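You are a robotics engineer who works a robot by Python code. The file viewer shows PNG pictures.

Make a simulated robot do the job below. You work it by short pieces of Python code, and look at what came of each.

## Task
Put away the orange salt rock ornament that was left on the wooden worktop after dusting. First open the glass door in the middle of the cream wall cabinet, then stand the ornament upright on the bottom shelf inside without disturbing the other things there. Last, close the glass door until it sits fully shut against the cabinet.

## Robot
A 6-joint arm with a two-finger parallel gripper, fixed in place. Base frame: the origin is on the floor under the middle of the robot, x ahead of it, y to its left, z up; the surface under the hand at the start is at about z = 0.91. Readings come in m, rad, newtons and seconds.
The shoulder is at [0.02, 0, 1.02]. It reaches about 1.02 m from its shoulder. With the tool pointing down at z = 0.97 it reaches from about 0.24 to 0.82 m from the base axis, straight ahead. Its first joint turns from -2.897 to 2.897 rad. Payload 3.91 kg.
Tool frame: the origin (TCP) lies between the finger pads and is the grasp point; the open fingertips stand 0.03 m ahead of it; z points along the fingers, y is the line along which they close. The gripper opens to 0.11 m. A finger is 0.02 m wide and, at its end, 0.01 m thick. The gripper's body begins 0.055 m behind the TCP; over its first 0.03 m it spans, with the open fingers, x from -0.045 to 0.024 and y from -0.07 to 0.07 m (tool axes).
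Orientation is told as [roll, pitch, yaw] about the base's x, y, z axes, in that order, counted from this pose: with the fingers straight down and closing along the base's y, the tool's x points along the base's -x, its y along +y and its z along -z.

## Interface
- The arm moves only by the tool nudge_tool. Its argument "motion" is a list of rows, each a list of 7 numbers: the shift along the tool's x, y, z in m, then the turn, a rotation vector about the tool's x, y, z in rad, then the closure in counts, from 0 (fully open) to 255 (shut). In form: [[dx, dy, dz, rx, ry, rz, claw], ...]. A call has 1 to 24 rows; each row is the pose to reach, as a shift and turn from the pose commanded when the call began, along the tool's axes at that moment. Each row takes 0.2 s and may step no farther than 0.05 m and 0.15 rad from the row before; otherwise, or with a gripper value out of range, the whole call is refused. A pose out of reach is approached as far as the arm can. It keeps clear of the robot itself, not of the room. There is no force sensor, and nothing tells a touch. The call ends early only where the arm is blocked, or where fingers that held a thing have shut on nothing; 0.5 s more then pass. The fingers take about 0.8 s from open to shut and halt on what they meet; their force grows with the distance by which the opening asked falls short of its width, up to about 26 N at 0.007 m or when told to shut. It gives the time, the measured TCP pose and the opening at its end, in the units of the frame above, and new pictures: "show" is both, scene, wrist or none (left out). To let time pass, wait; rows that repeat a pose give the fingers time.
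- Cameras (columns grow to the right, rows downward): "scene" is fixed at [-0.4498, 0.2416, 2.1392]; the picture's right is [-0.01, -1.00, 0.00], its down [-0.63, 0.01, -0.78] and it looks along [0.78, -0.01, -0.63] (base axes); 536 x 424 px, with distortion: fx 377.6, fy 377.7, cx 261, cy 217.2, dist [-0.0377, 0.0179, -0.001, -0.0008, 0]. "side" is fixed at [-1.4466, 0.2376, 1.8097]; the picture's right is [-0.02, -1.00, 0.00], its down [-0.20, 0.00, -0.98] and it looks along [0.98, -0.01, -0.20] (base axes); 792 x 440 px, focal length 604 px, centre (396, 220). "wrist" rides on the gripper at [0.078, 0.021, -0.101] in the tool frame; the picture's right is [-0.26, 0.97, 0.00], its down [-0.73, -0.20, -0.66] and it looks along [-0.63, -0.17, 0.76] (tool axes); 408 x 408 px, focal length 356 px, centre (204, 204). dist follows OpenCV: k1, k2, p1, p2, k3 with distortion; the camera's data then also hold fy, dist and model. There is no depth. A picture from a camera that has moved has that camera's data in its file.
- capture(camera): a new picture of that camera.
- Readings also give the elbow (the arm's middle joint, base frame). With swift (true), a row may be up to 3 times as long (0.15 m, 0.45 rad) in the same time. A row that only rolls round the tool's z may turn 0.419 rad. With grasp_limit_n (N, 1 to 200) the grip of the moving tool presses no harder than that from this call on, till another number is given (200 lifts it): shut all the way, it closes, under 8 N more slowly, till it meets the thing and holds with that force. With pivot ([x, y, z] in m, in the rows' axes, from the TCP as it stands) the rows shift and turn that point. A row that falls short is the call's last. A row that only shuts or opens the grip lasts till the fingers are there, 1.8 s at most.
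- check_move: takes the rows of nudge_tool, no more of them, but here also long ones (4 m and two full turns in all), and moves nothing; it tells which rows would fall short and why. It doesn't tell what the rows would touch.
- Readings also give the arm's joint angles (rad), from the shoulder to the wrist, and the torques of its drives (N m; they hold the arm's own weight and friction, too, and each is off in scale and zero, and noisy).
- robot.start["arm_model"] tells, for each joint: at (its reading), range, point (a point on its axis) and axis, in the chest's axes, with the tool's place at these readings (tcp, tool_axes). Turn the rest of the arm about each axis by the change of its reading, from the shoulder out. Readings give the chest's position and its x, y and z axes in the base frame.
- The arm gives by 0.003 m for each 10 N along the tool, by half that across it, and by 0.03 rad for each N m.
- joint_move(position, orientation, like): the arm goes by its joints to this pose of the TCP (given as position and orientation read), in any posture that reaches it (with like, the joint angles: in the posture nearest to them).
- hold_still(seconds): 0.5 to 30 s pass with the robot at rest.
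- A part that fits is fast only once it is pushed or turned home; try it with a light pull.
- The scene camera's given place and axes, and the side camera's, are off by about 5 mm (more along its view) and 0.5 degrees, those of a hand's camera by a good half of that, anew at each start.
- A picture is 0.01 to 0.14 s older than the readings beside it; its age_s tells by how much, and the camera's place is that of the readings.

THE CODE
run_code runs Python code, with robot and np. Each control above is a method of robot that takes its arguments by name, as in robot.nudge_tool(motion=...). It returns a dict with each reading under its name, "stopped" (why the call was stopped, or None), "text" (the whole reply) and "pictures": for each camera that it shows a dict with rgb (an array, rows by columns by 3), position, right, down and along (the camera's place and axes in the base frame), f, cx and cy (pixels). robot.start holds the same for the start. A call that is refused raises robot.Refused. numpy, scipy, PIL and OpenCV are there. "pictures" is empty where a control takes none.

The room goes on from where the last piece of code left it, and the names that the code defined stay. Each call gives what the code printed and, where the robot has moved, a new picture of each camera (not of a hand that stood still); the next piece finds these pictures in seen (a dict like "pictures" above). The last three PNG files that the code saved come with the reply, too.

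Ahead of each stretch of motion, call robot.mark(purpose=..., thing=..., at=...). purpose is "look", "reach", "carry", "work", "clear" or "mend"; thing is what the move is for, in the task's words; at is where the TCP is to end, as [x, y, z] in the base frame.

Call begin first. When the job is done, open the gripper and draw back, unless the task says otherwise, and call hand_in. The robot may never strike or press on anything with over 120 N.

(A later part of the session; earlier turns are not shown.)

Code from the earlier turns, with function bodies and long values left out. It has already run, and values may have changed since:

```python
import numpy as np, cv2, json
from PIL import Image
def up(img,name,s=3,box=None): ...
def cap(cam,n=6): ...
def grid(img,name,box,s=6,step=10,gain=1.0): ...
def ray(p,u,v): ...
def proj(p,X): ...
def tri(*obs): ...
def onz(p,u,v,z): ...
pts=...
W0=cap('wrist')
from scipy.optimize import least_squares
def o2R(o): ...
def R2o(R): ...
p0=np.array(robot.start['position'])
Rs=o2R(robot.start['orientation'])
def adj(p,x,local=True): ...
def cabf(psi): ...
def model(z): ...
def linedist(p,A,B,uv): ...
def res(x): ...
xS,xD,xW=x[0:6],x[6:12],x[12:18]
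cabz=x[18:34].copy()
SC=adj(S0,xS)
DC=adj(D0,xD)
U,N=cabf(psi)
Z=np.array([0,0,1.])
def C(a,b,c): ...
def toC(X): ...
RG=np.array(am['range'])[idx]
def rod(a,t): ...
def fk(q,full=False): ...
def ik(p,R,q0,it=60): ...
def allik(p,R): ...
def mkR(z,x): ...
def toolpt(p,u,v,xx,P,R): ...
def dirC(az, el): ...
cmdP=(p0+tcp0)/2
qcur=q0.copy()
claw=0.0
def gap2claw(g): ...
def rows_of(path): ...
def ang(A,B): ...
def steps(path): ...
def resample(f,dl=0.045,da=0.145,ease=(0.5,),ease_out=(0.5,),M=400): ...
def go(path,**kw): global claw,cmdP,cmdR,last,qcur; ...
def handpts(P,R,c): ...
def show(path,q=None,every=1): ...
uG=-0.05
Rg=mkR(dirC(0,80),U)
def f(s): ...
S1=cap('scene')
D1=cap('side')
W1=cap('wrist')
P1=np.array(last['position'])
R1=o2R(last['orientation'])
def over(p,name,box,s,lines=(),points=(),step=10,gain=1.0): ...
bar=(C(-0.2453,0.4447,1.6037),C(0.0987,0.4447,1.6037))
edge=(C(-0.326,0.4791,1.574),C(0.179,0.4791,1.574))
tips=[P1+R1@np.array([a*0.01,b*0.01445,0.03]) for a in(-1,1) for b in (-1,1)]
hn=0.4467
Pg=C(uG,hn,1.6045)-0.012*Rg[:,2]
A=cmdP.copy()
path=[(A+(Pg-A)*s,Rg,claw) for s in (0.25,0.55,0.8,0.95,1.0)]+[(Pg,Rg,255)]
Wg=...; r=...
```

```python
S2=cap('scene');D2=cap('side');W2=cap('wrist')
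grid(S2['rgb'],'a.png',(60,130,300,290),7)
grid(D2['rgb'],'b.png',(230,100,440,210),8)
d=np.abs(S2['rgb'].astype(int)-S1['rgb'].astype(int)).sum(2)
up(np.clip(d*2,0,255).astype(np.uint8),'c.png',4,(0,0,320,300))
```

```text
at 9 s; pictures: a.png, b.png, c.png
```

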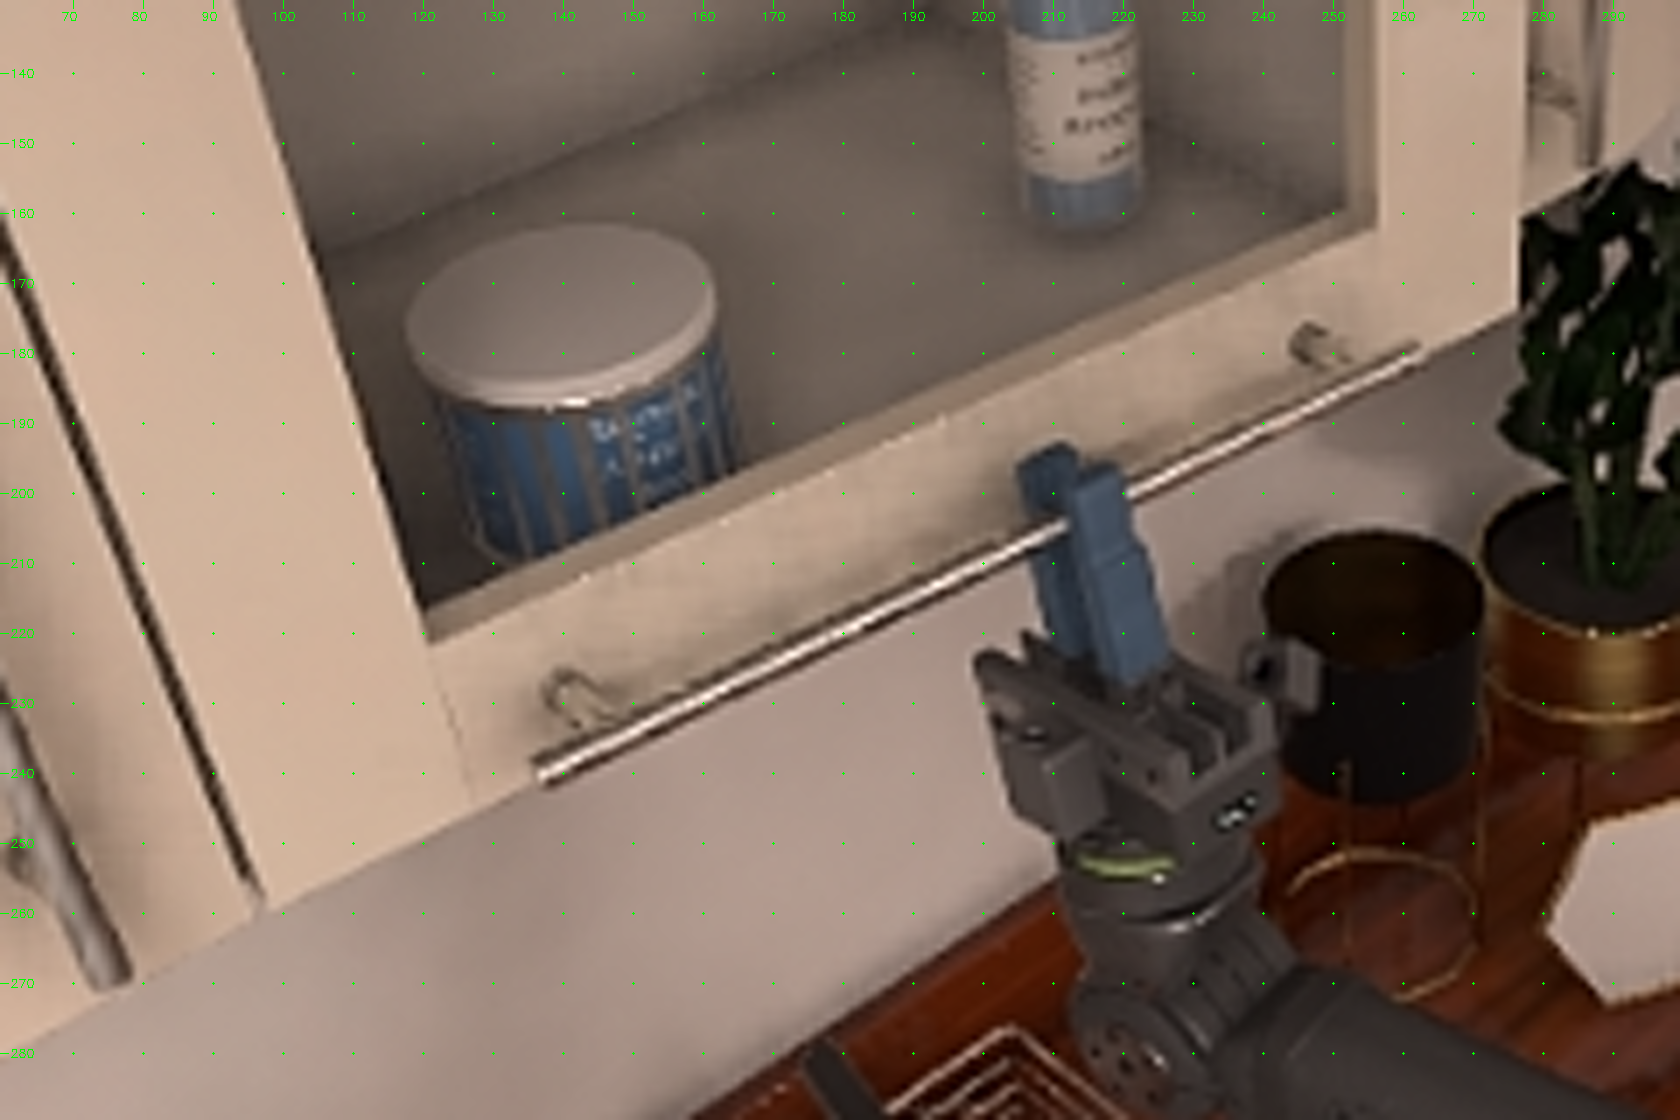

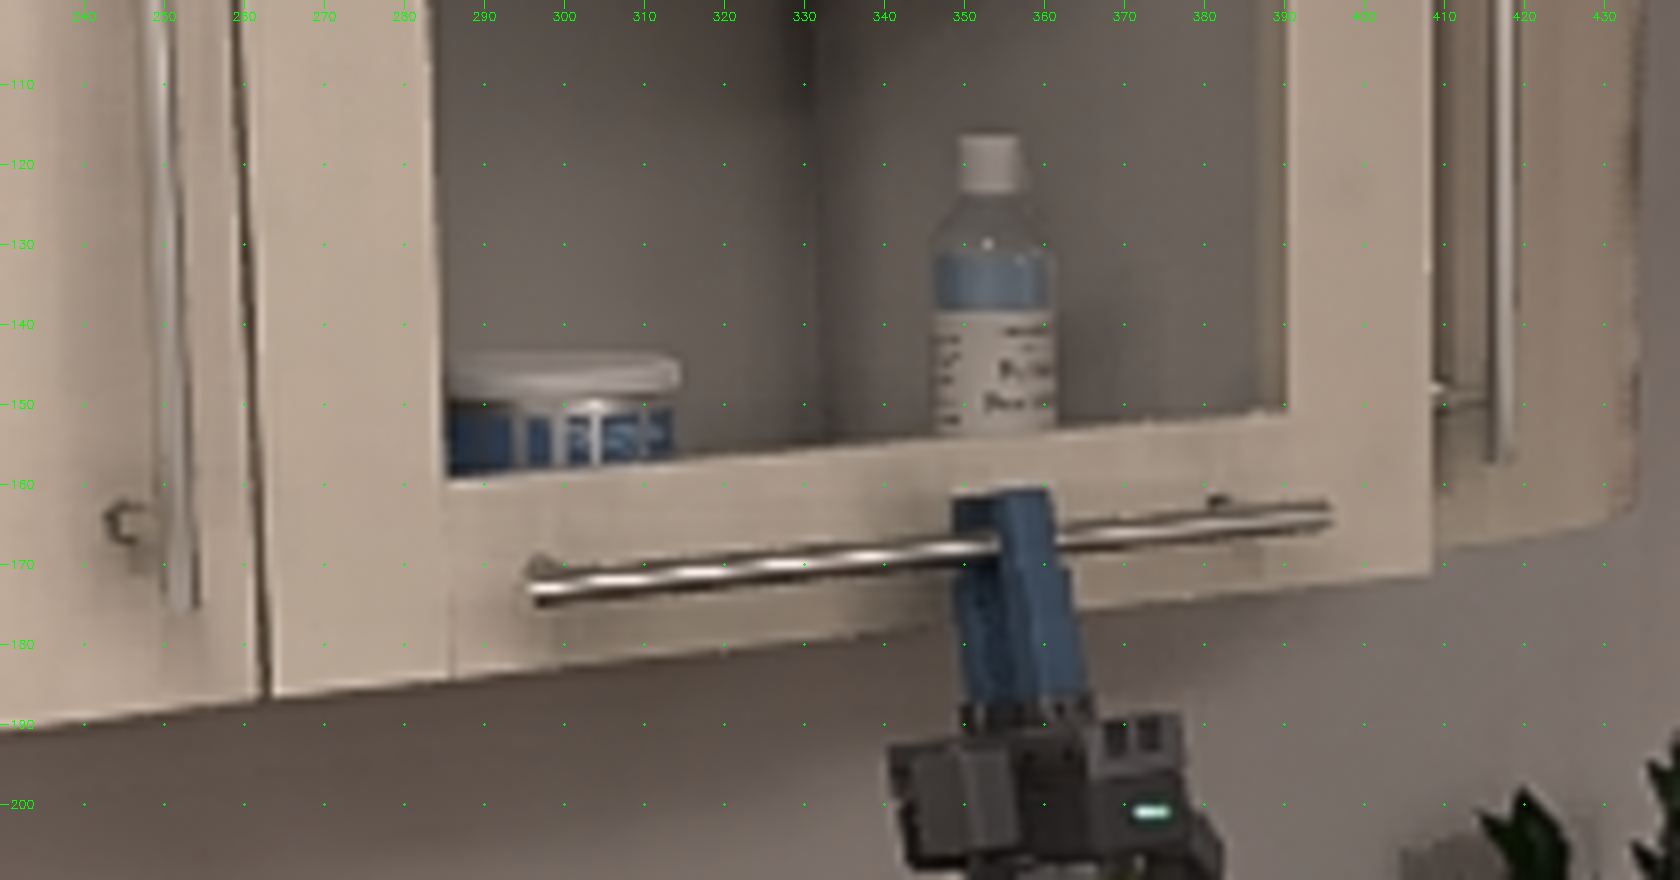

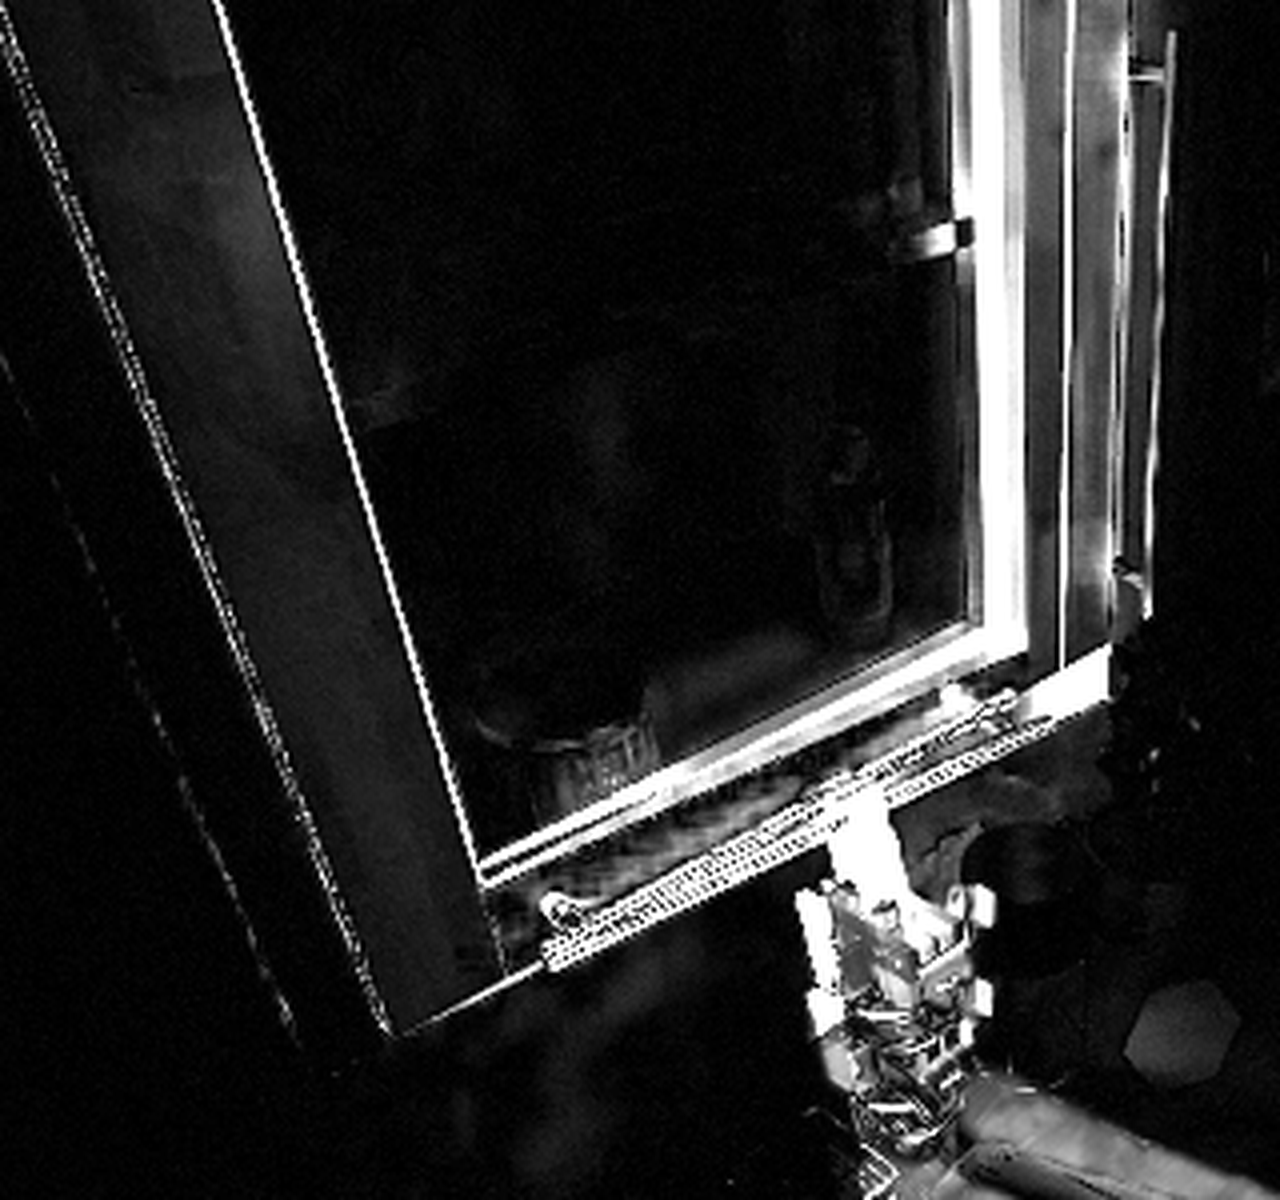

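```python
new={'doorBL':((96.7,258.5),(262.6,186.7)),'doorBR':((276.5,174.5),(408.3,171.2)),'winBL':((120.7,221.6),(285.2,159.5)),'winBR':((256.2,161.8),(390.6,151)),
'hL':((136.2,240.2),(296,173.1)),'hR':((262.7,180),(395.6,163.8)),'postL':((140,228.3),(297,171.6)),'postR':((246.6,178.7),(381.8,163.2))}
M0=model(cabz)
def rotdoor(X,th,H): return H+rod(Z,-th)@(X-H)
def r2(v):
    H=C(v[0],v[1],0); r=[]
    for k in new:
        X=rotdoor(M0[k],v[2],H)
        for j,cam in enumerate((SC,DC)): r+=list((proj(cam,X)-proj(cam,M0[k])-(np.array(new[k][j])-pts[k][j]))/0.3)
    return r
s2=least_squares(r2,[-0.32,0.48,0.09],x_scale=0.01); print(s2.x,np.sqrt(np.diag(np.linalg.inv(s2.jac.T@s2.jac))),s2.cost)
H=C(-0.322,0.486,0)
def doorpose(th,c=255): return rotdoor(Pg,th,H),rod(Z,-th)@Rg,c
path=[doorpose(t) for t in np.radians(np.linspace(5,100,20))]; show(path)
for t in (60,70,80,90): print(t,toC(rotdoor(M0['doorBR'],np.radians(t),H)),proj(SC,rotdoor(M0['doorBR'],np.radians(t),H)),proj(DC,rotdoor(M0['doorBR'],np.radians(t),H)),proj(DC,rotdoor(M0['winBR'],np.radians(t),H)), toC(rotdoor(M0['hL'],np.radians(t),H)))
print('left handle',toC(tri((SC,75.5,270),(DC,252.3,175.7))[0]))
print('head',[ (tri((SC,*a),(DC,*b))) for a,b in [((1052/3,1192/3),(1100/2.4,515/2.4)),((1268/3,1142/3),(1208/2.4,492/2.4))]])
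print(proj(DC,C(-0.015,0.575,1.59)),proj(SC,C(-0.015,0.575,1.59)))
```

```text
[-0.318   0.4862  0.0939] [0.0052 0.0028 0.0015] 19.77498995513666
0 [-0.055  0.421  1.593] q [-0.97  0.02  1.6   0.05 -1.45 -1.85] e0.000 z 1.462-1.624 wrist [-0.06  0.39  1.39] elb [ 0.02 -0.01  1.44] 255
1 [-0.061  0.398  1.593] q [-1.01 -0.02  1.64  0.07 -1.46 -1.98] e0.000 z 1.462-1.624 wrist [-0.07  0.36  1.39] elb [ 0.02 -0.02  1.44] 255
2 [-0.07   0.376  1.593] q [-1.06 -0.07  1.68  0.09 -1.46 -2.11] e0.000 z 1.462-1.624 wrist [-0.08  0.34  1.39] elb [ 0.03 -0.04  1.44] 255
3 [-0.081  0.354  1.593] q [-1.12 -0.11  1.71  0.11 -1.47 -2.26] e0.000 z 1.462-1.624 wrist [-0.09  0.32  1.39] elb [ 0.04 -0.06  1.43] 255
4 [-0.093  0.334  1.593] q [-1.18 -0.14  1.74  0.13 -1.48 -2.41] e0.000 z 1.462-1.624 wrist [-0.11  0.3   1.39] elb [ 0.05 -0.07  1.43] 255
5 [-0.107  0.314  1.593] q [-1.26 -0.16  1.75  0.15 -1.5  -2.57] e0.000 z 1.462-1.624 wrist [-0.12  0.28  1.39] elb [ 0.06 -0.07  1.43] 255
6 [-0.123  0.296  1.593] q [-1.34 -0.17  1.76  0.16 -1.52 -2.74] e0.000 z 1.462-1.624 wrist [-0.14  0.27  1.39] elb [ 0.07 -0.07  1.43] 255
7 [-0.14   0.279  1.593] q [-1.42 -0.18  1.77  0.17 -1.55 -2.91] e0.000 z 1.462-1.624 wrist [-0.16  0.25  1.39] elb [ 0.08 -0.07  1.43] 255
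8 [-0.159  0.264  1.593] q [-1.5  -0.17  1.76  0.17 -1.58 -3.  ] e0.022 z 1.462-1.624 wrist [-0.18  0.24  1.39] elb [ 0.08 -0.06  1.43] 255
9 [-0.179  0.251  1.593] q [-1.58 -0.15  1.75  0.17 -1.61 -3.  ] e0.071 z 1.462-1.624 wrist [-0.21  0.23  1.39] elb [ 0.08 -0.05  1.43] 255
10 [-0.2    0.239  1.593] q [-1.65 -0.12  1.72  0.17 -1.65 -3.  ] e0.117 z 1.462-1.624 wrist [-0.23  0.22  1.39] elb [ 0.08 -0.04  1.43] 255
11 [-0.222  0.23   1.593] q [-1.71 -0.09  1.7   0.16 -1.68 -3.  ] e0.161 z 1.462-1.624 wrist [-0.25  0.21  1.39] elb [ 0.07 -0.03  1.44] 255
12 [-0.245  0.222  1.593] q [-1.77 -0.05  1.66  0.15 -1.71 -3.  ] e0.203 z 1.462-1.624 wrist [-0.28  0.21  1.39] elb [ 0.06 -0.01  1.44] 255
13 [-0.268  0.216  1.593] q [-1.81 -0.    1.62  0.14 -1.73 -3.  ] e0.242 z 1.462-1.624 wrist [-0.3   0.2   1.39] elb [ 0.04 -0.    1.44] 255
14 [-0.292  0.213  1.593] q [-1.84  0.05  1.57  0.12 -1.75 -3.  ] e0.278 z 1.462-1.624 wrist [-0.33  0.2   1.39] elb [0.02 0.01 1.44] 255
15 [-0.316  0.211  1.593] q [-1.87  0.1   1.52  0.11 -1.76 -3.  ] e0.312 z 1.462-1.624 wrist [-0.35  0.2   1.39] elb [0.   0.02 1.44] 255
16 [-0.34   0.211  1.593] q [-1.89  0.16  1.46  0.09 -1.77 -3.  ] e0.345 z 1.462-1.624 wrist [-0.37  0.21  1.39] elb [-0.02  0.03  1.44] 255
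17 [-0.363  0.214  1.593] q [-1.9   0.21  1.4   0.08 -1.77 -3.  ] e0.375 z 1.462-1.624 wrist [-0.4   0.21  1.39] elb [-0.04  0.04  1.44] 255
18 [-0.387  0.219  1.593] q [-1.91  0.27  1.33  0.06 -1.76 -3.  ] e0.404 z 1.462-1.624 wrist [-0.42  0.22  1.39] elb [-0.06  0.05  1.43] 255
19 [-0.41   0.225  1.593] q [-1.91  0.33  1.26  0.05 -1.75 -3.  ] e0.432 z 1.462-1.624 wrist [-0.44  0.23  1.39] elb [-0.08  0.06  1.43] 255
60 [-0.0773  0.0483  1.574 ] [338.0846 308.071 ] [452.0344 193.9906] [423.4201 166.3762] [-0.3194  0.3989  1.6037]
70 [-0.157   0.0124  1.574 ] [327.728  348.4469] [441.8998 199.8949] [413.3201 170.0144] [-0.3345  0.3998  1.6037]
80 [-0.2417 -0.009   1.574 ] [305.4088 393.4242] [423.9149 205.9717] [396.7392 173.6931] [-0.3493  0.4033  1.6037]
90 [-0.3289 -0.0154  1.574 ] [268.7459 441.3455] [397.6025 211.9406] [373.5079 177.2425] [-0.3633  0.4093  1.6037]
left handle [-0.3782  0.442   1.6095]
head [(array([-0.1751,  0.0919,  1.5545]), [0.0012, 0.0012]), (array([-0.1619, -0.0131,  1.5749]), [0.0052, 0.0052])]
[331.6872 166.6926] [187.7923 176.2352]
at 9 s; pictures: none, as the robot has not moved
```

```python
grid(S2['rgb'],'a.png',(300,290,460,424),8,10,2.0)
grid(D2['rgb'],'b.png',(430,175,540,265),12,5,2.0)
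```

```text
at 9 s; pictures: a.png, b.png
```

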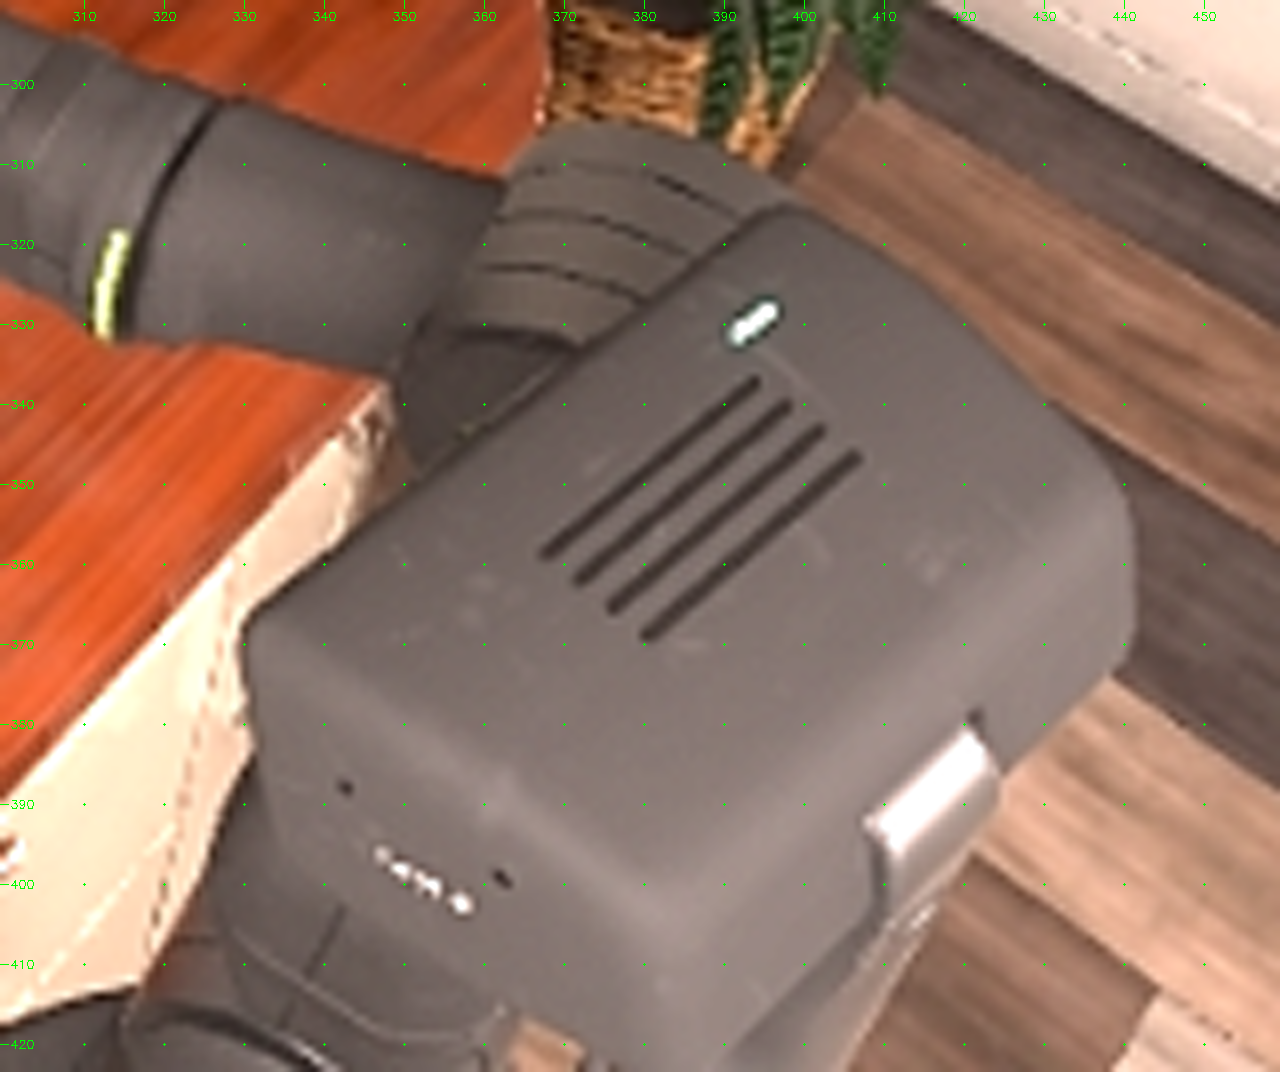

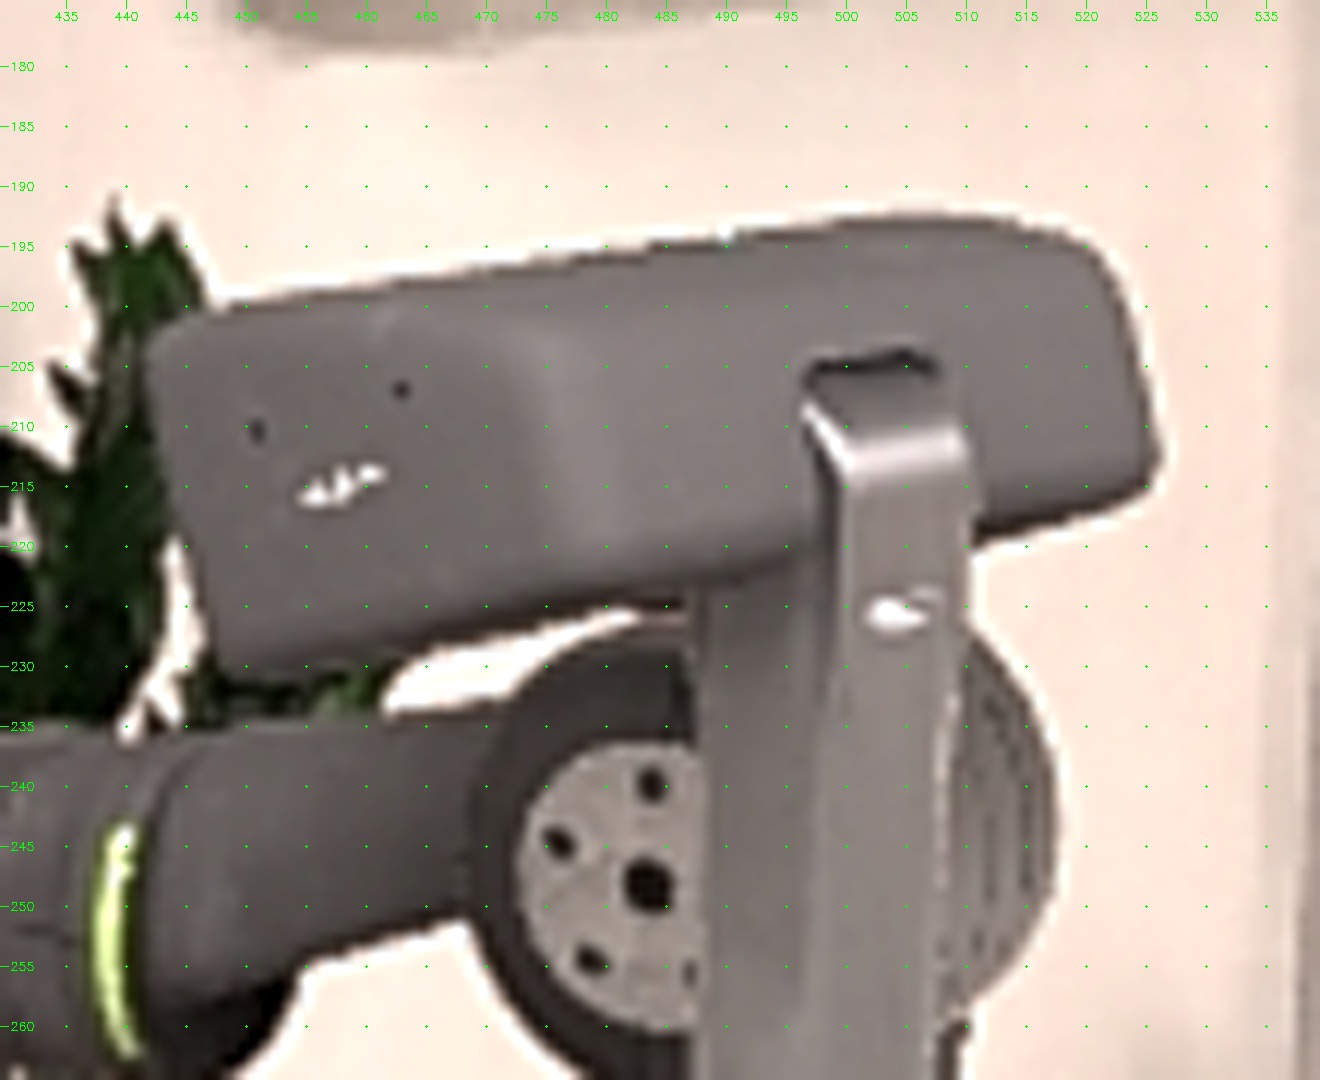

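```python
hp={'screw1':((342.8,388),(451,210.3)),'screw2':((362.3,399.3),(463,207)),'FLtop':((331,368),(442.5,203)),'RLtop':((384,404),(474,202)),'RRtop':((438,351),(520,196)),'mast':((415,387),(505,212.5))}
for k,(a,b) in hp.items():
    X,e=tri((SC,*a),(DC,*b)); c=toC(X); dv=c[:2]-toC(H)[:2]
    print(k,X,c,e,'dist from hinge %.3f angle %.1f'%(np.linalg.norm(dv),np.degrees(np.arctan2(-dv[1],dv[0]))))
print(toC(onz(SC,397,316,1.575)))
```

```text
screw1 [-0.1637  0.105   1.562 ] [-0.1899 -0.0423  1.562 ] [0.0005, 0.0005] dist from hinge 0.545 angle 76.0
screw2 [-0.1874  0.0819  1.5738] [-0.1901 -0.0754  1.5738] [0.0007, 0.0007] dist from hinge 0.577 angle 76.8
FLtop [-0.1361  0.1209  1.5732] [-0.1817 -0.0115  1.5732] [0.0009, 0.0009] dist from hinge 0.517 angle 74.3
RLtop [-0.2015  0.0584  1.5877] [-0.1833 -0.1019  1.5877] [0.0031, 0.0031] dist from hinge 0.604 angle 76.7
RRtop [-0.1182 -0.0545  1.586 ] [-0.0445 -0.1223  1.586 ] [0.0013, 0.0013] dist from hinge 0.669 angle 65.5
mast [-0.1622 -0.012   1.5564] [-0.1057 -0.1236  1.5564] [0.0004, 0.0004] dist from hinge 0.647 angle 70.5
[-0.0188 -0.0386  1.575 ]
at 9 s; pictures: none, as the robot has not moved
```

```python
def edges(p,y,x0,x1):
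    g=p['rgb'].astype(float)[y-1:y+2].mean(0); d=np.abs(np.diff(g,axis=0)).sum(1); i=x0+np.argmax(d[x0:x1]); w=d[i-1:i+2]; return float((np.arange(i-1,i+2)+0.5)@w/w.sum())
WC1=adj(W1,xW)
for y,a,b,c in [(20,177,202,269),(50,185,210,272),(100,200,223,278)]:
    xa,xb,xc=[edges(W1,y,v-3,v+3) for v in (a,b,c)]
    print(y,xa,xb,xc,toC(onz(WC1,xa,y,1.6037)),toC(onz(WC1,xb,y,1.6037)),toC(onz(WC1,xc,y,1.574)))
H=C(-0.321,0.486,0); Bc=Pg+0.012*Rg[:,2]; rb=0.0065
def ss(t): t=np.clip(t,0,1); return t*t*(3-2*t)
def hookpose(th,dl):
    d=np.degrees(th); el=80+4*ss((d-18)/25); g=0.013+(0.044-0.013)*np.clip((d-12)/28,0,1)
    Rb=mkR(dirC(0,el),U)
    off=(g/2)*np.cos(dl)-0.01*np.sin(abs(dl))-rb
    P=Bc-0.012*Rb[:,2]-max(off,0)*Rb[:,1]
    return rotdoor(P,th,H),rod(Z,-th)@Rb@rod(Z,dl),(255 if d<=12 else gap2claw(g))
ths=np.radians([7,9.5,12.5,16,20,24,28,32,36,40,44,48,51.5,55,58,60.5,62.5,64,64.7,65])
path=[];q=qcur.copy();dls=[];RGs=RG.copy();RG[5]=[-5,5]
for th in ths:
    q,e=ik(*hookpose(th,0)[:2],q); ex=-2.92-q[5]; w=0.3
    dl=0 if ex<-w else (ex if ex>w else (ex+w)**2/(4*w))
    dls.append(dl); path.append(hookpose(th,dl))
RG[:]=RGs
print(np.degrees(dls).round(1),steps(path)); show(path)
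print(robot.check_move(motion=rows_of(path))['text'])
grid(Wg['rgb'],'a.png',(80,0,408,310),4,20)
```

```text
20 177.61789772727272 201.3186889818689 268.6424766977364 [-0.0168  0.4417  1.6037] [-0.0205  0.4537  1.6037] [-0.0229  0.4809  1.574 ]
50 186.13007518796994 208.51552393272965 272.5139771283354 [-0.0325  0.4417  1.6037] [-0.0363  0.4536  1.6037] [-0.0368  0.4808  1.574 ]
100 199.20248868778276 220.74965132496513 279.1952380952381 [-0.0623  0.4409  1.6037] [-0.0667  0.4536  1.6037] [-0.0637  0.4808  1.574 ]
[ 0.   0.   0.   0.   0.   0.   0.   0.   1.1  4.   8.5 14.7 21.  27.2
 32.4 36.5 39.8 42.1 43.2 43.7] (np.float64(0.021313251297426835), np.float64(0.12217304763960303))
0 [-0.057  0.412  1.593] q [-0.99  0.    1.62  0.06 -1.45 -1.9 ] e0.000 z 1.462-1.624 wrist [-0.06  0.38  1.39] elb [ 0.02 -0.01  1.44] 255
1 [-0.061  0.4    1.593] q [-1.01 -0.02  1.64  0.07 -1.46 -1.96] e0.000 z 1.462-1.624 wrist [-0.07  0.37  1.39] elb [ 0.02 -0.02  1.44] 255
2 [-0.065  0.387  1.593] q [-1.03 -0.05  1.66  0.08 -1.46 -2.04] e0.000 z 1.462-1.625 wrist [-0.07  0.35  1.39] elb [ 0.03 -0.03  1.44] 223
3 [-0.073  0.369  1.593] q [-1.07 -0.08  1.69  0.09 -1.46 -2.15] e0.000 z 1.462-1.626 wrist [-0.08  0.34  1.39] elb [ 0.03 -0.05  1.44] 214
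4 [-0.082  0.35   1.593] q [-1.12 -0.11  1.72  0.11 -1.47 -2.27] e0.000 z 1.463-1.627 wrist [-0.09  0.32  1.39] elb [ 0.04 -0.06  1.43] 204
5 [-0.093  0.332  1.594] q [-1.18 -0.14  1.74  0.12 -1.48 -2.39] e0.000 z 1.463-1.627 wrist [-0.11  0.3   1.39] elb [ 0.05 -0.07  1.43] 194
6 [-0.105  0.315  1.594] q [-1.24 -0.16  1.75  0.12 -1.51 -2.52] e0.000 z 1.464-1.627 wrist [-0.12  0.29  1.39] elb [ 0.06 -0.07  1.43] 183
7 [-0.119  0.298  1.594] q [-1.29 -0.17  1.76  0.12 -1.53 -2.64] e0.000 z 1.464-1.627 wrist [-0.13  0.28  1.39] elb [ 0.06 -0.07  1.43] 173
8 [-0.133  0.283  1.594] q [-1.36 -0.17  1.77  0.11 -1.55 -2.75] e0.000 z 1.464-1.627 wrist [-0.15  0.26  1.39] elb [ 0.07 -0.07  1.43] 163
9 [-0.149  0.269  1.594] q [-1.42 -0.17  1.77  0.1  -1.57 -2.84] e0.000 z 1.464-1.627 wrist [-0.16  0.25  1.39] elb [ 0.08 -0.07  1.43] 153
10 [-0.164  0.259  1.594] q [-1.48 -0.17  1.76  0.1  -1.58 -2.89] e0.000 z 1.463-1.627 wrist [-0.18  0.24  1.39] elb [ 0.08 -0.06  1.43] 153
11 [-0.179  0.249  1.594] q [-1.54 -0.16  1.75  0.1  -1.6  -2.91] e0.000 z 1.462-1.627 wrist [-0.19  0.23  1.39] elb [ 0.08 -0.06  1.43] 153
12 [-0.192  0.242  1.594] q [-1.59 -0.14  1.74  0.1  -1.61 -2.9 ] e0.000 z 1.461-1.627 wrist [-0.21  0.23  1.39] elb [ 0.08 -0.05  1.43] 153
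13 [-0.206  0.236  1.593] q [-1.63 -0.13  1.73  0.1  -1.63 -2.9 ] e0.000 z 1.460-1.627 wrist [-0.22  0.22  1.39] elb [ 0.08 -0.04  1.43] 153
14 [-0.217  0.231  1.593] q [-1.66 -0.11  1.72  0.1  -1.64 -2.89] e0.000 z 1.459-1.626 wrist [-0.24  0.22  1.39] elb [ 0.07 -0.03  1.43] 153
15 [-0.227  0.228  1.593] q [-1.69 -0.09  1.7   0.1  -1.65 -2.89] e0.000 z 1.459-1.626 wrist [-0.25  0.22  1.39] elb [ 0.07 -0.03  1.44] 153
16 [-0.235  0.225  1.593] q [-1.71 -0.08  1.69  0.09 -1.66 -2.89] e0.000 z 1.458-1.626 wrist [-0.25  0.22  1.39] elb [ 0.06 -0.02  1.44] 153
17 [-0.241  0.223  1.593] q [-1.72 -0.07  1.68  0.09 -1.67 -2.89] e0.000 z 1.458-1.626 wrist [-0.26  0.21  1.39] elb [ 0.06 -0.02  1.44] 153
18 [-0.244  0.223  1.593] q [-1.73 -0.06  1.68  0.09 -1.67 -2.89] e0.000 z 1.458-1.626 wrist [-0.26  0.21  1.39] elb [ 0.06 -0.02  1.44] 153
19 [-0.245  0.222  1.593] q [-1.73 -0.06  1.68  0.09 -1.67 -2.89] e0.000 z 1.458-1.626 wrist [-0.26  0.21  1.39] elb [ 0.06 -0.02  1.44] 153
every row is in reach
at 9 s; pictures: scene, wrist, side, a.png
```

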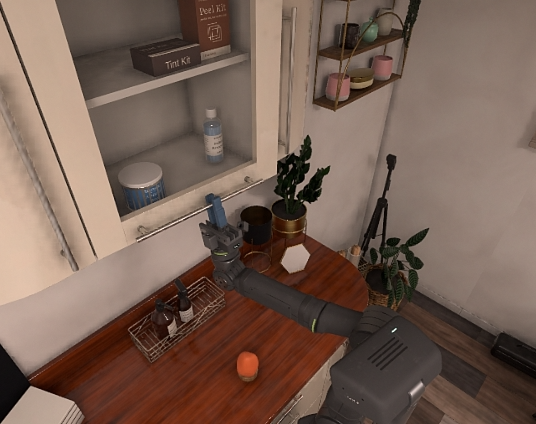

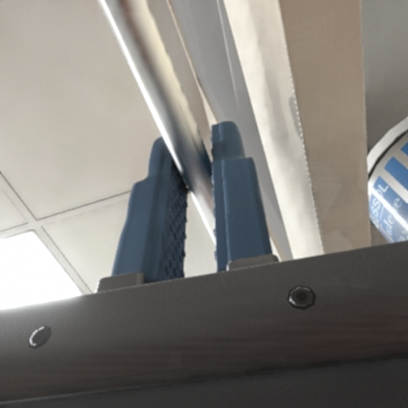

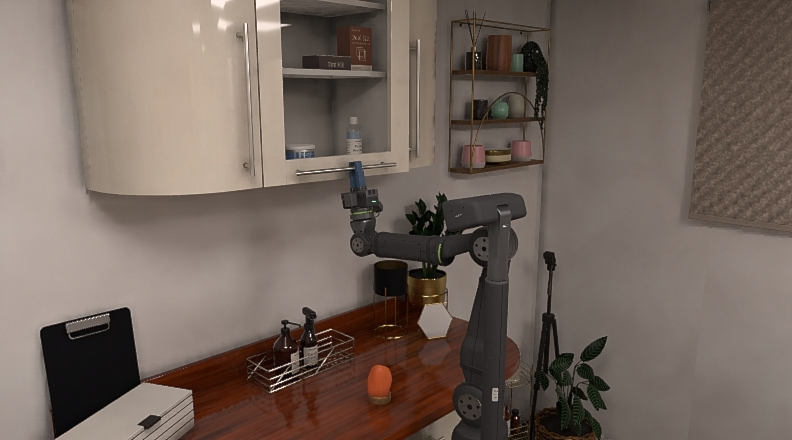

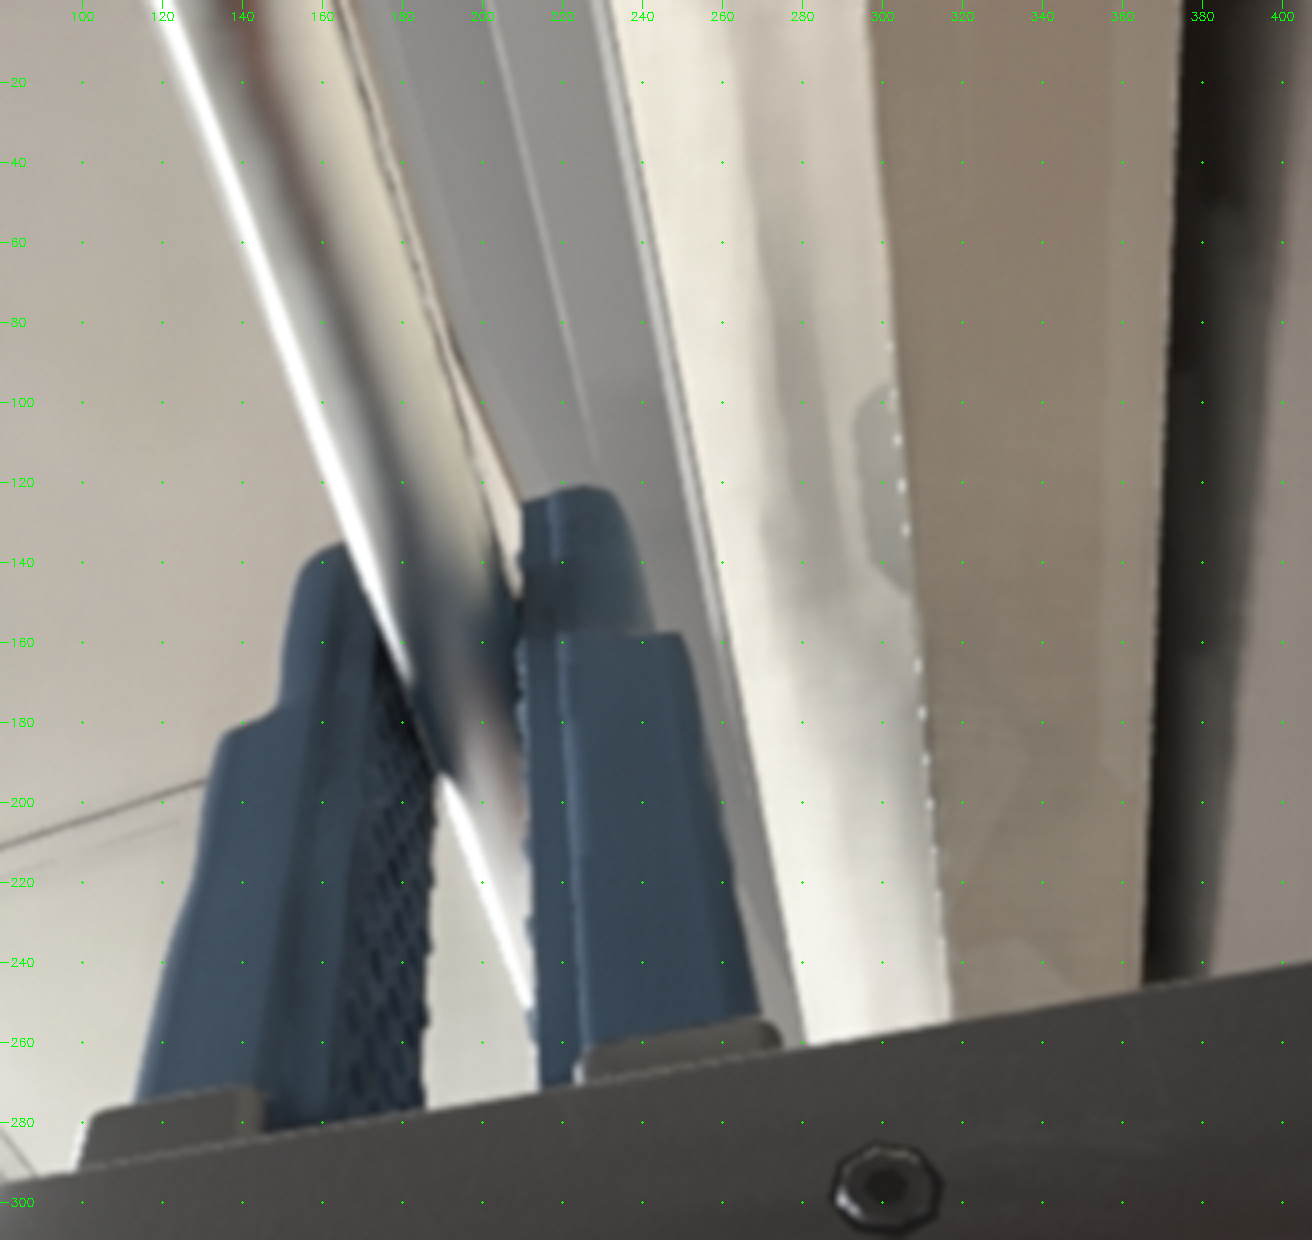

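```python
ths=np.radians([7,9.5,12.5,16,20,24,28,32,36,40,43.8,47.4,50.8,54,56.8,59.2,61.2,62.7,63.6,64])
path=[];q=qcur.copy();dls=[];RG[5]=[-5,5]
for th in ths:
    q,e=ik(*hookpose(th,0)[:2],q); ex=-2.95-q[5]; w=0.3
    dl=0 if ex<-w else (ex if ex>w else (ex+w)**2/(4*w))
    dls.append(dl); path.append(hookpose(th,dl))
RG[:]=RGs
ck=robot.check_move(motion=rows_of(path))['text']; print(ck,np.degrees(dls[-1]))
if 'every row' in ck:
    robot.mark(purpose='work',thing='glass door',at=[float(v) for v in path[-1][0]])
    r=go(path)
```

```text
every row is in reach 40.416314104709976
stopped: None | t 13.1 posC [-0.2432  0.2226  1.5919] errC [-0.0012 -0.0004 -0.0011] rotErrC [-0.0008 -0.0049 -0.0028] gap 0.0438 
 q [-1.728 -0.068  1.688  0.091 -1.665 -2.923] tau [ 0.39 -5.92 -9.52 -0.23  0.01 -0.01]
at 13 s; pictures: scene, wrist, side
```

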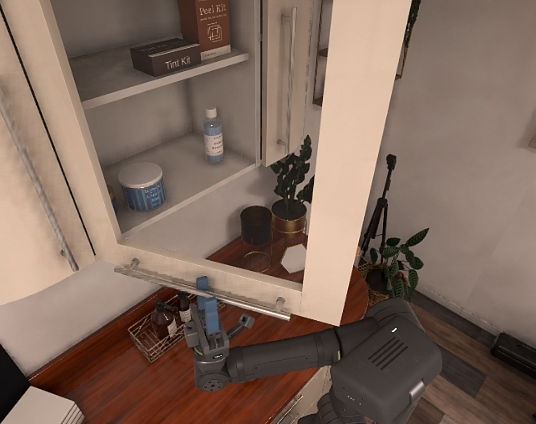

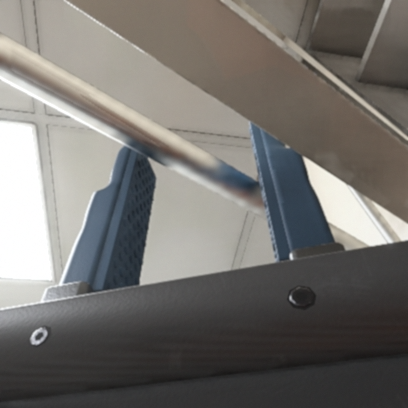

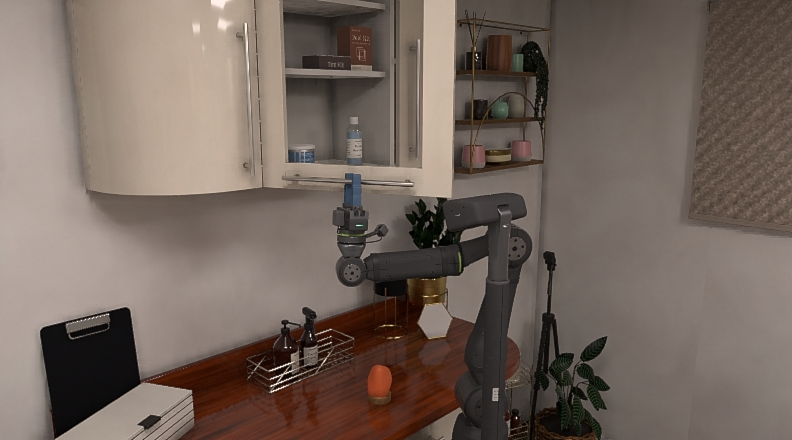

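```python
S3=cap('scene');D3=cap('side');W3=cap('wrist')
grid(S3['rgb'],'a.png',(85,95,285,250),8,10,1.25)
grid(D3['rgb'],'b.png',(250,105,465,210),8,10,1.25)
grid(S3['rgb'],'c.png',(80,230,360,340),6,10,1.0)
```

```text
at 13 s; pictures: a.png, b.png, c.png
```

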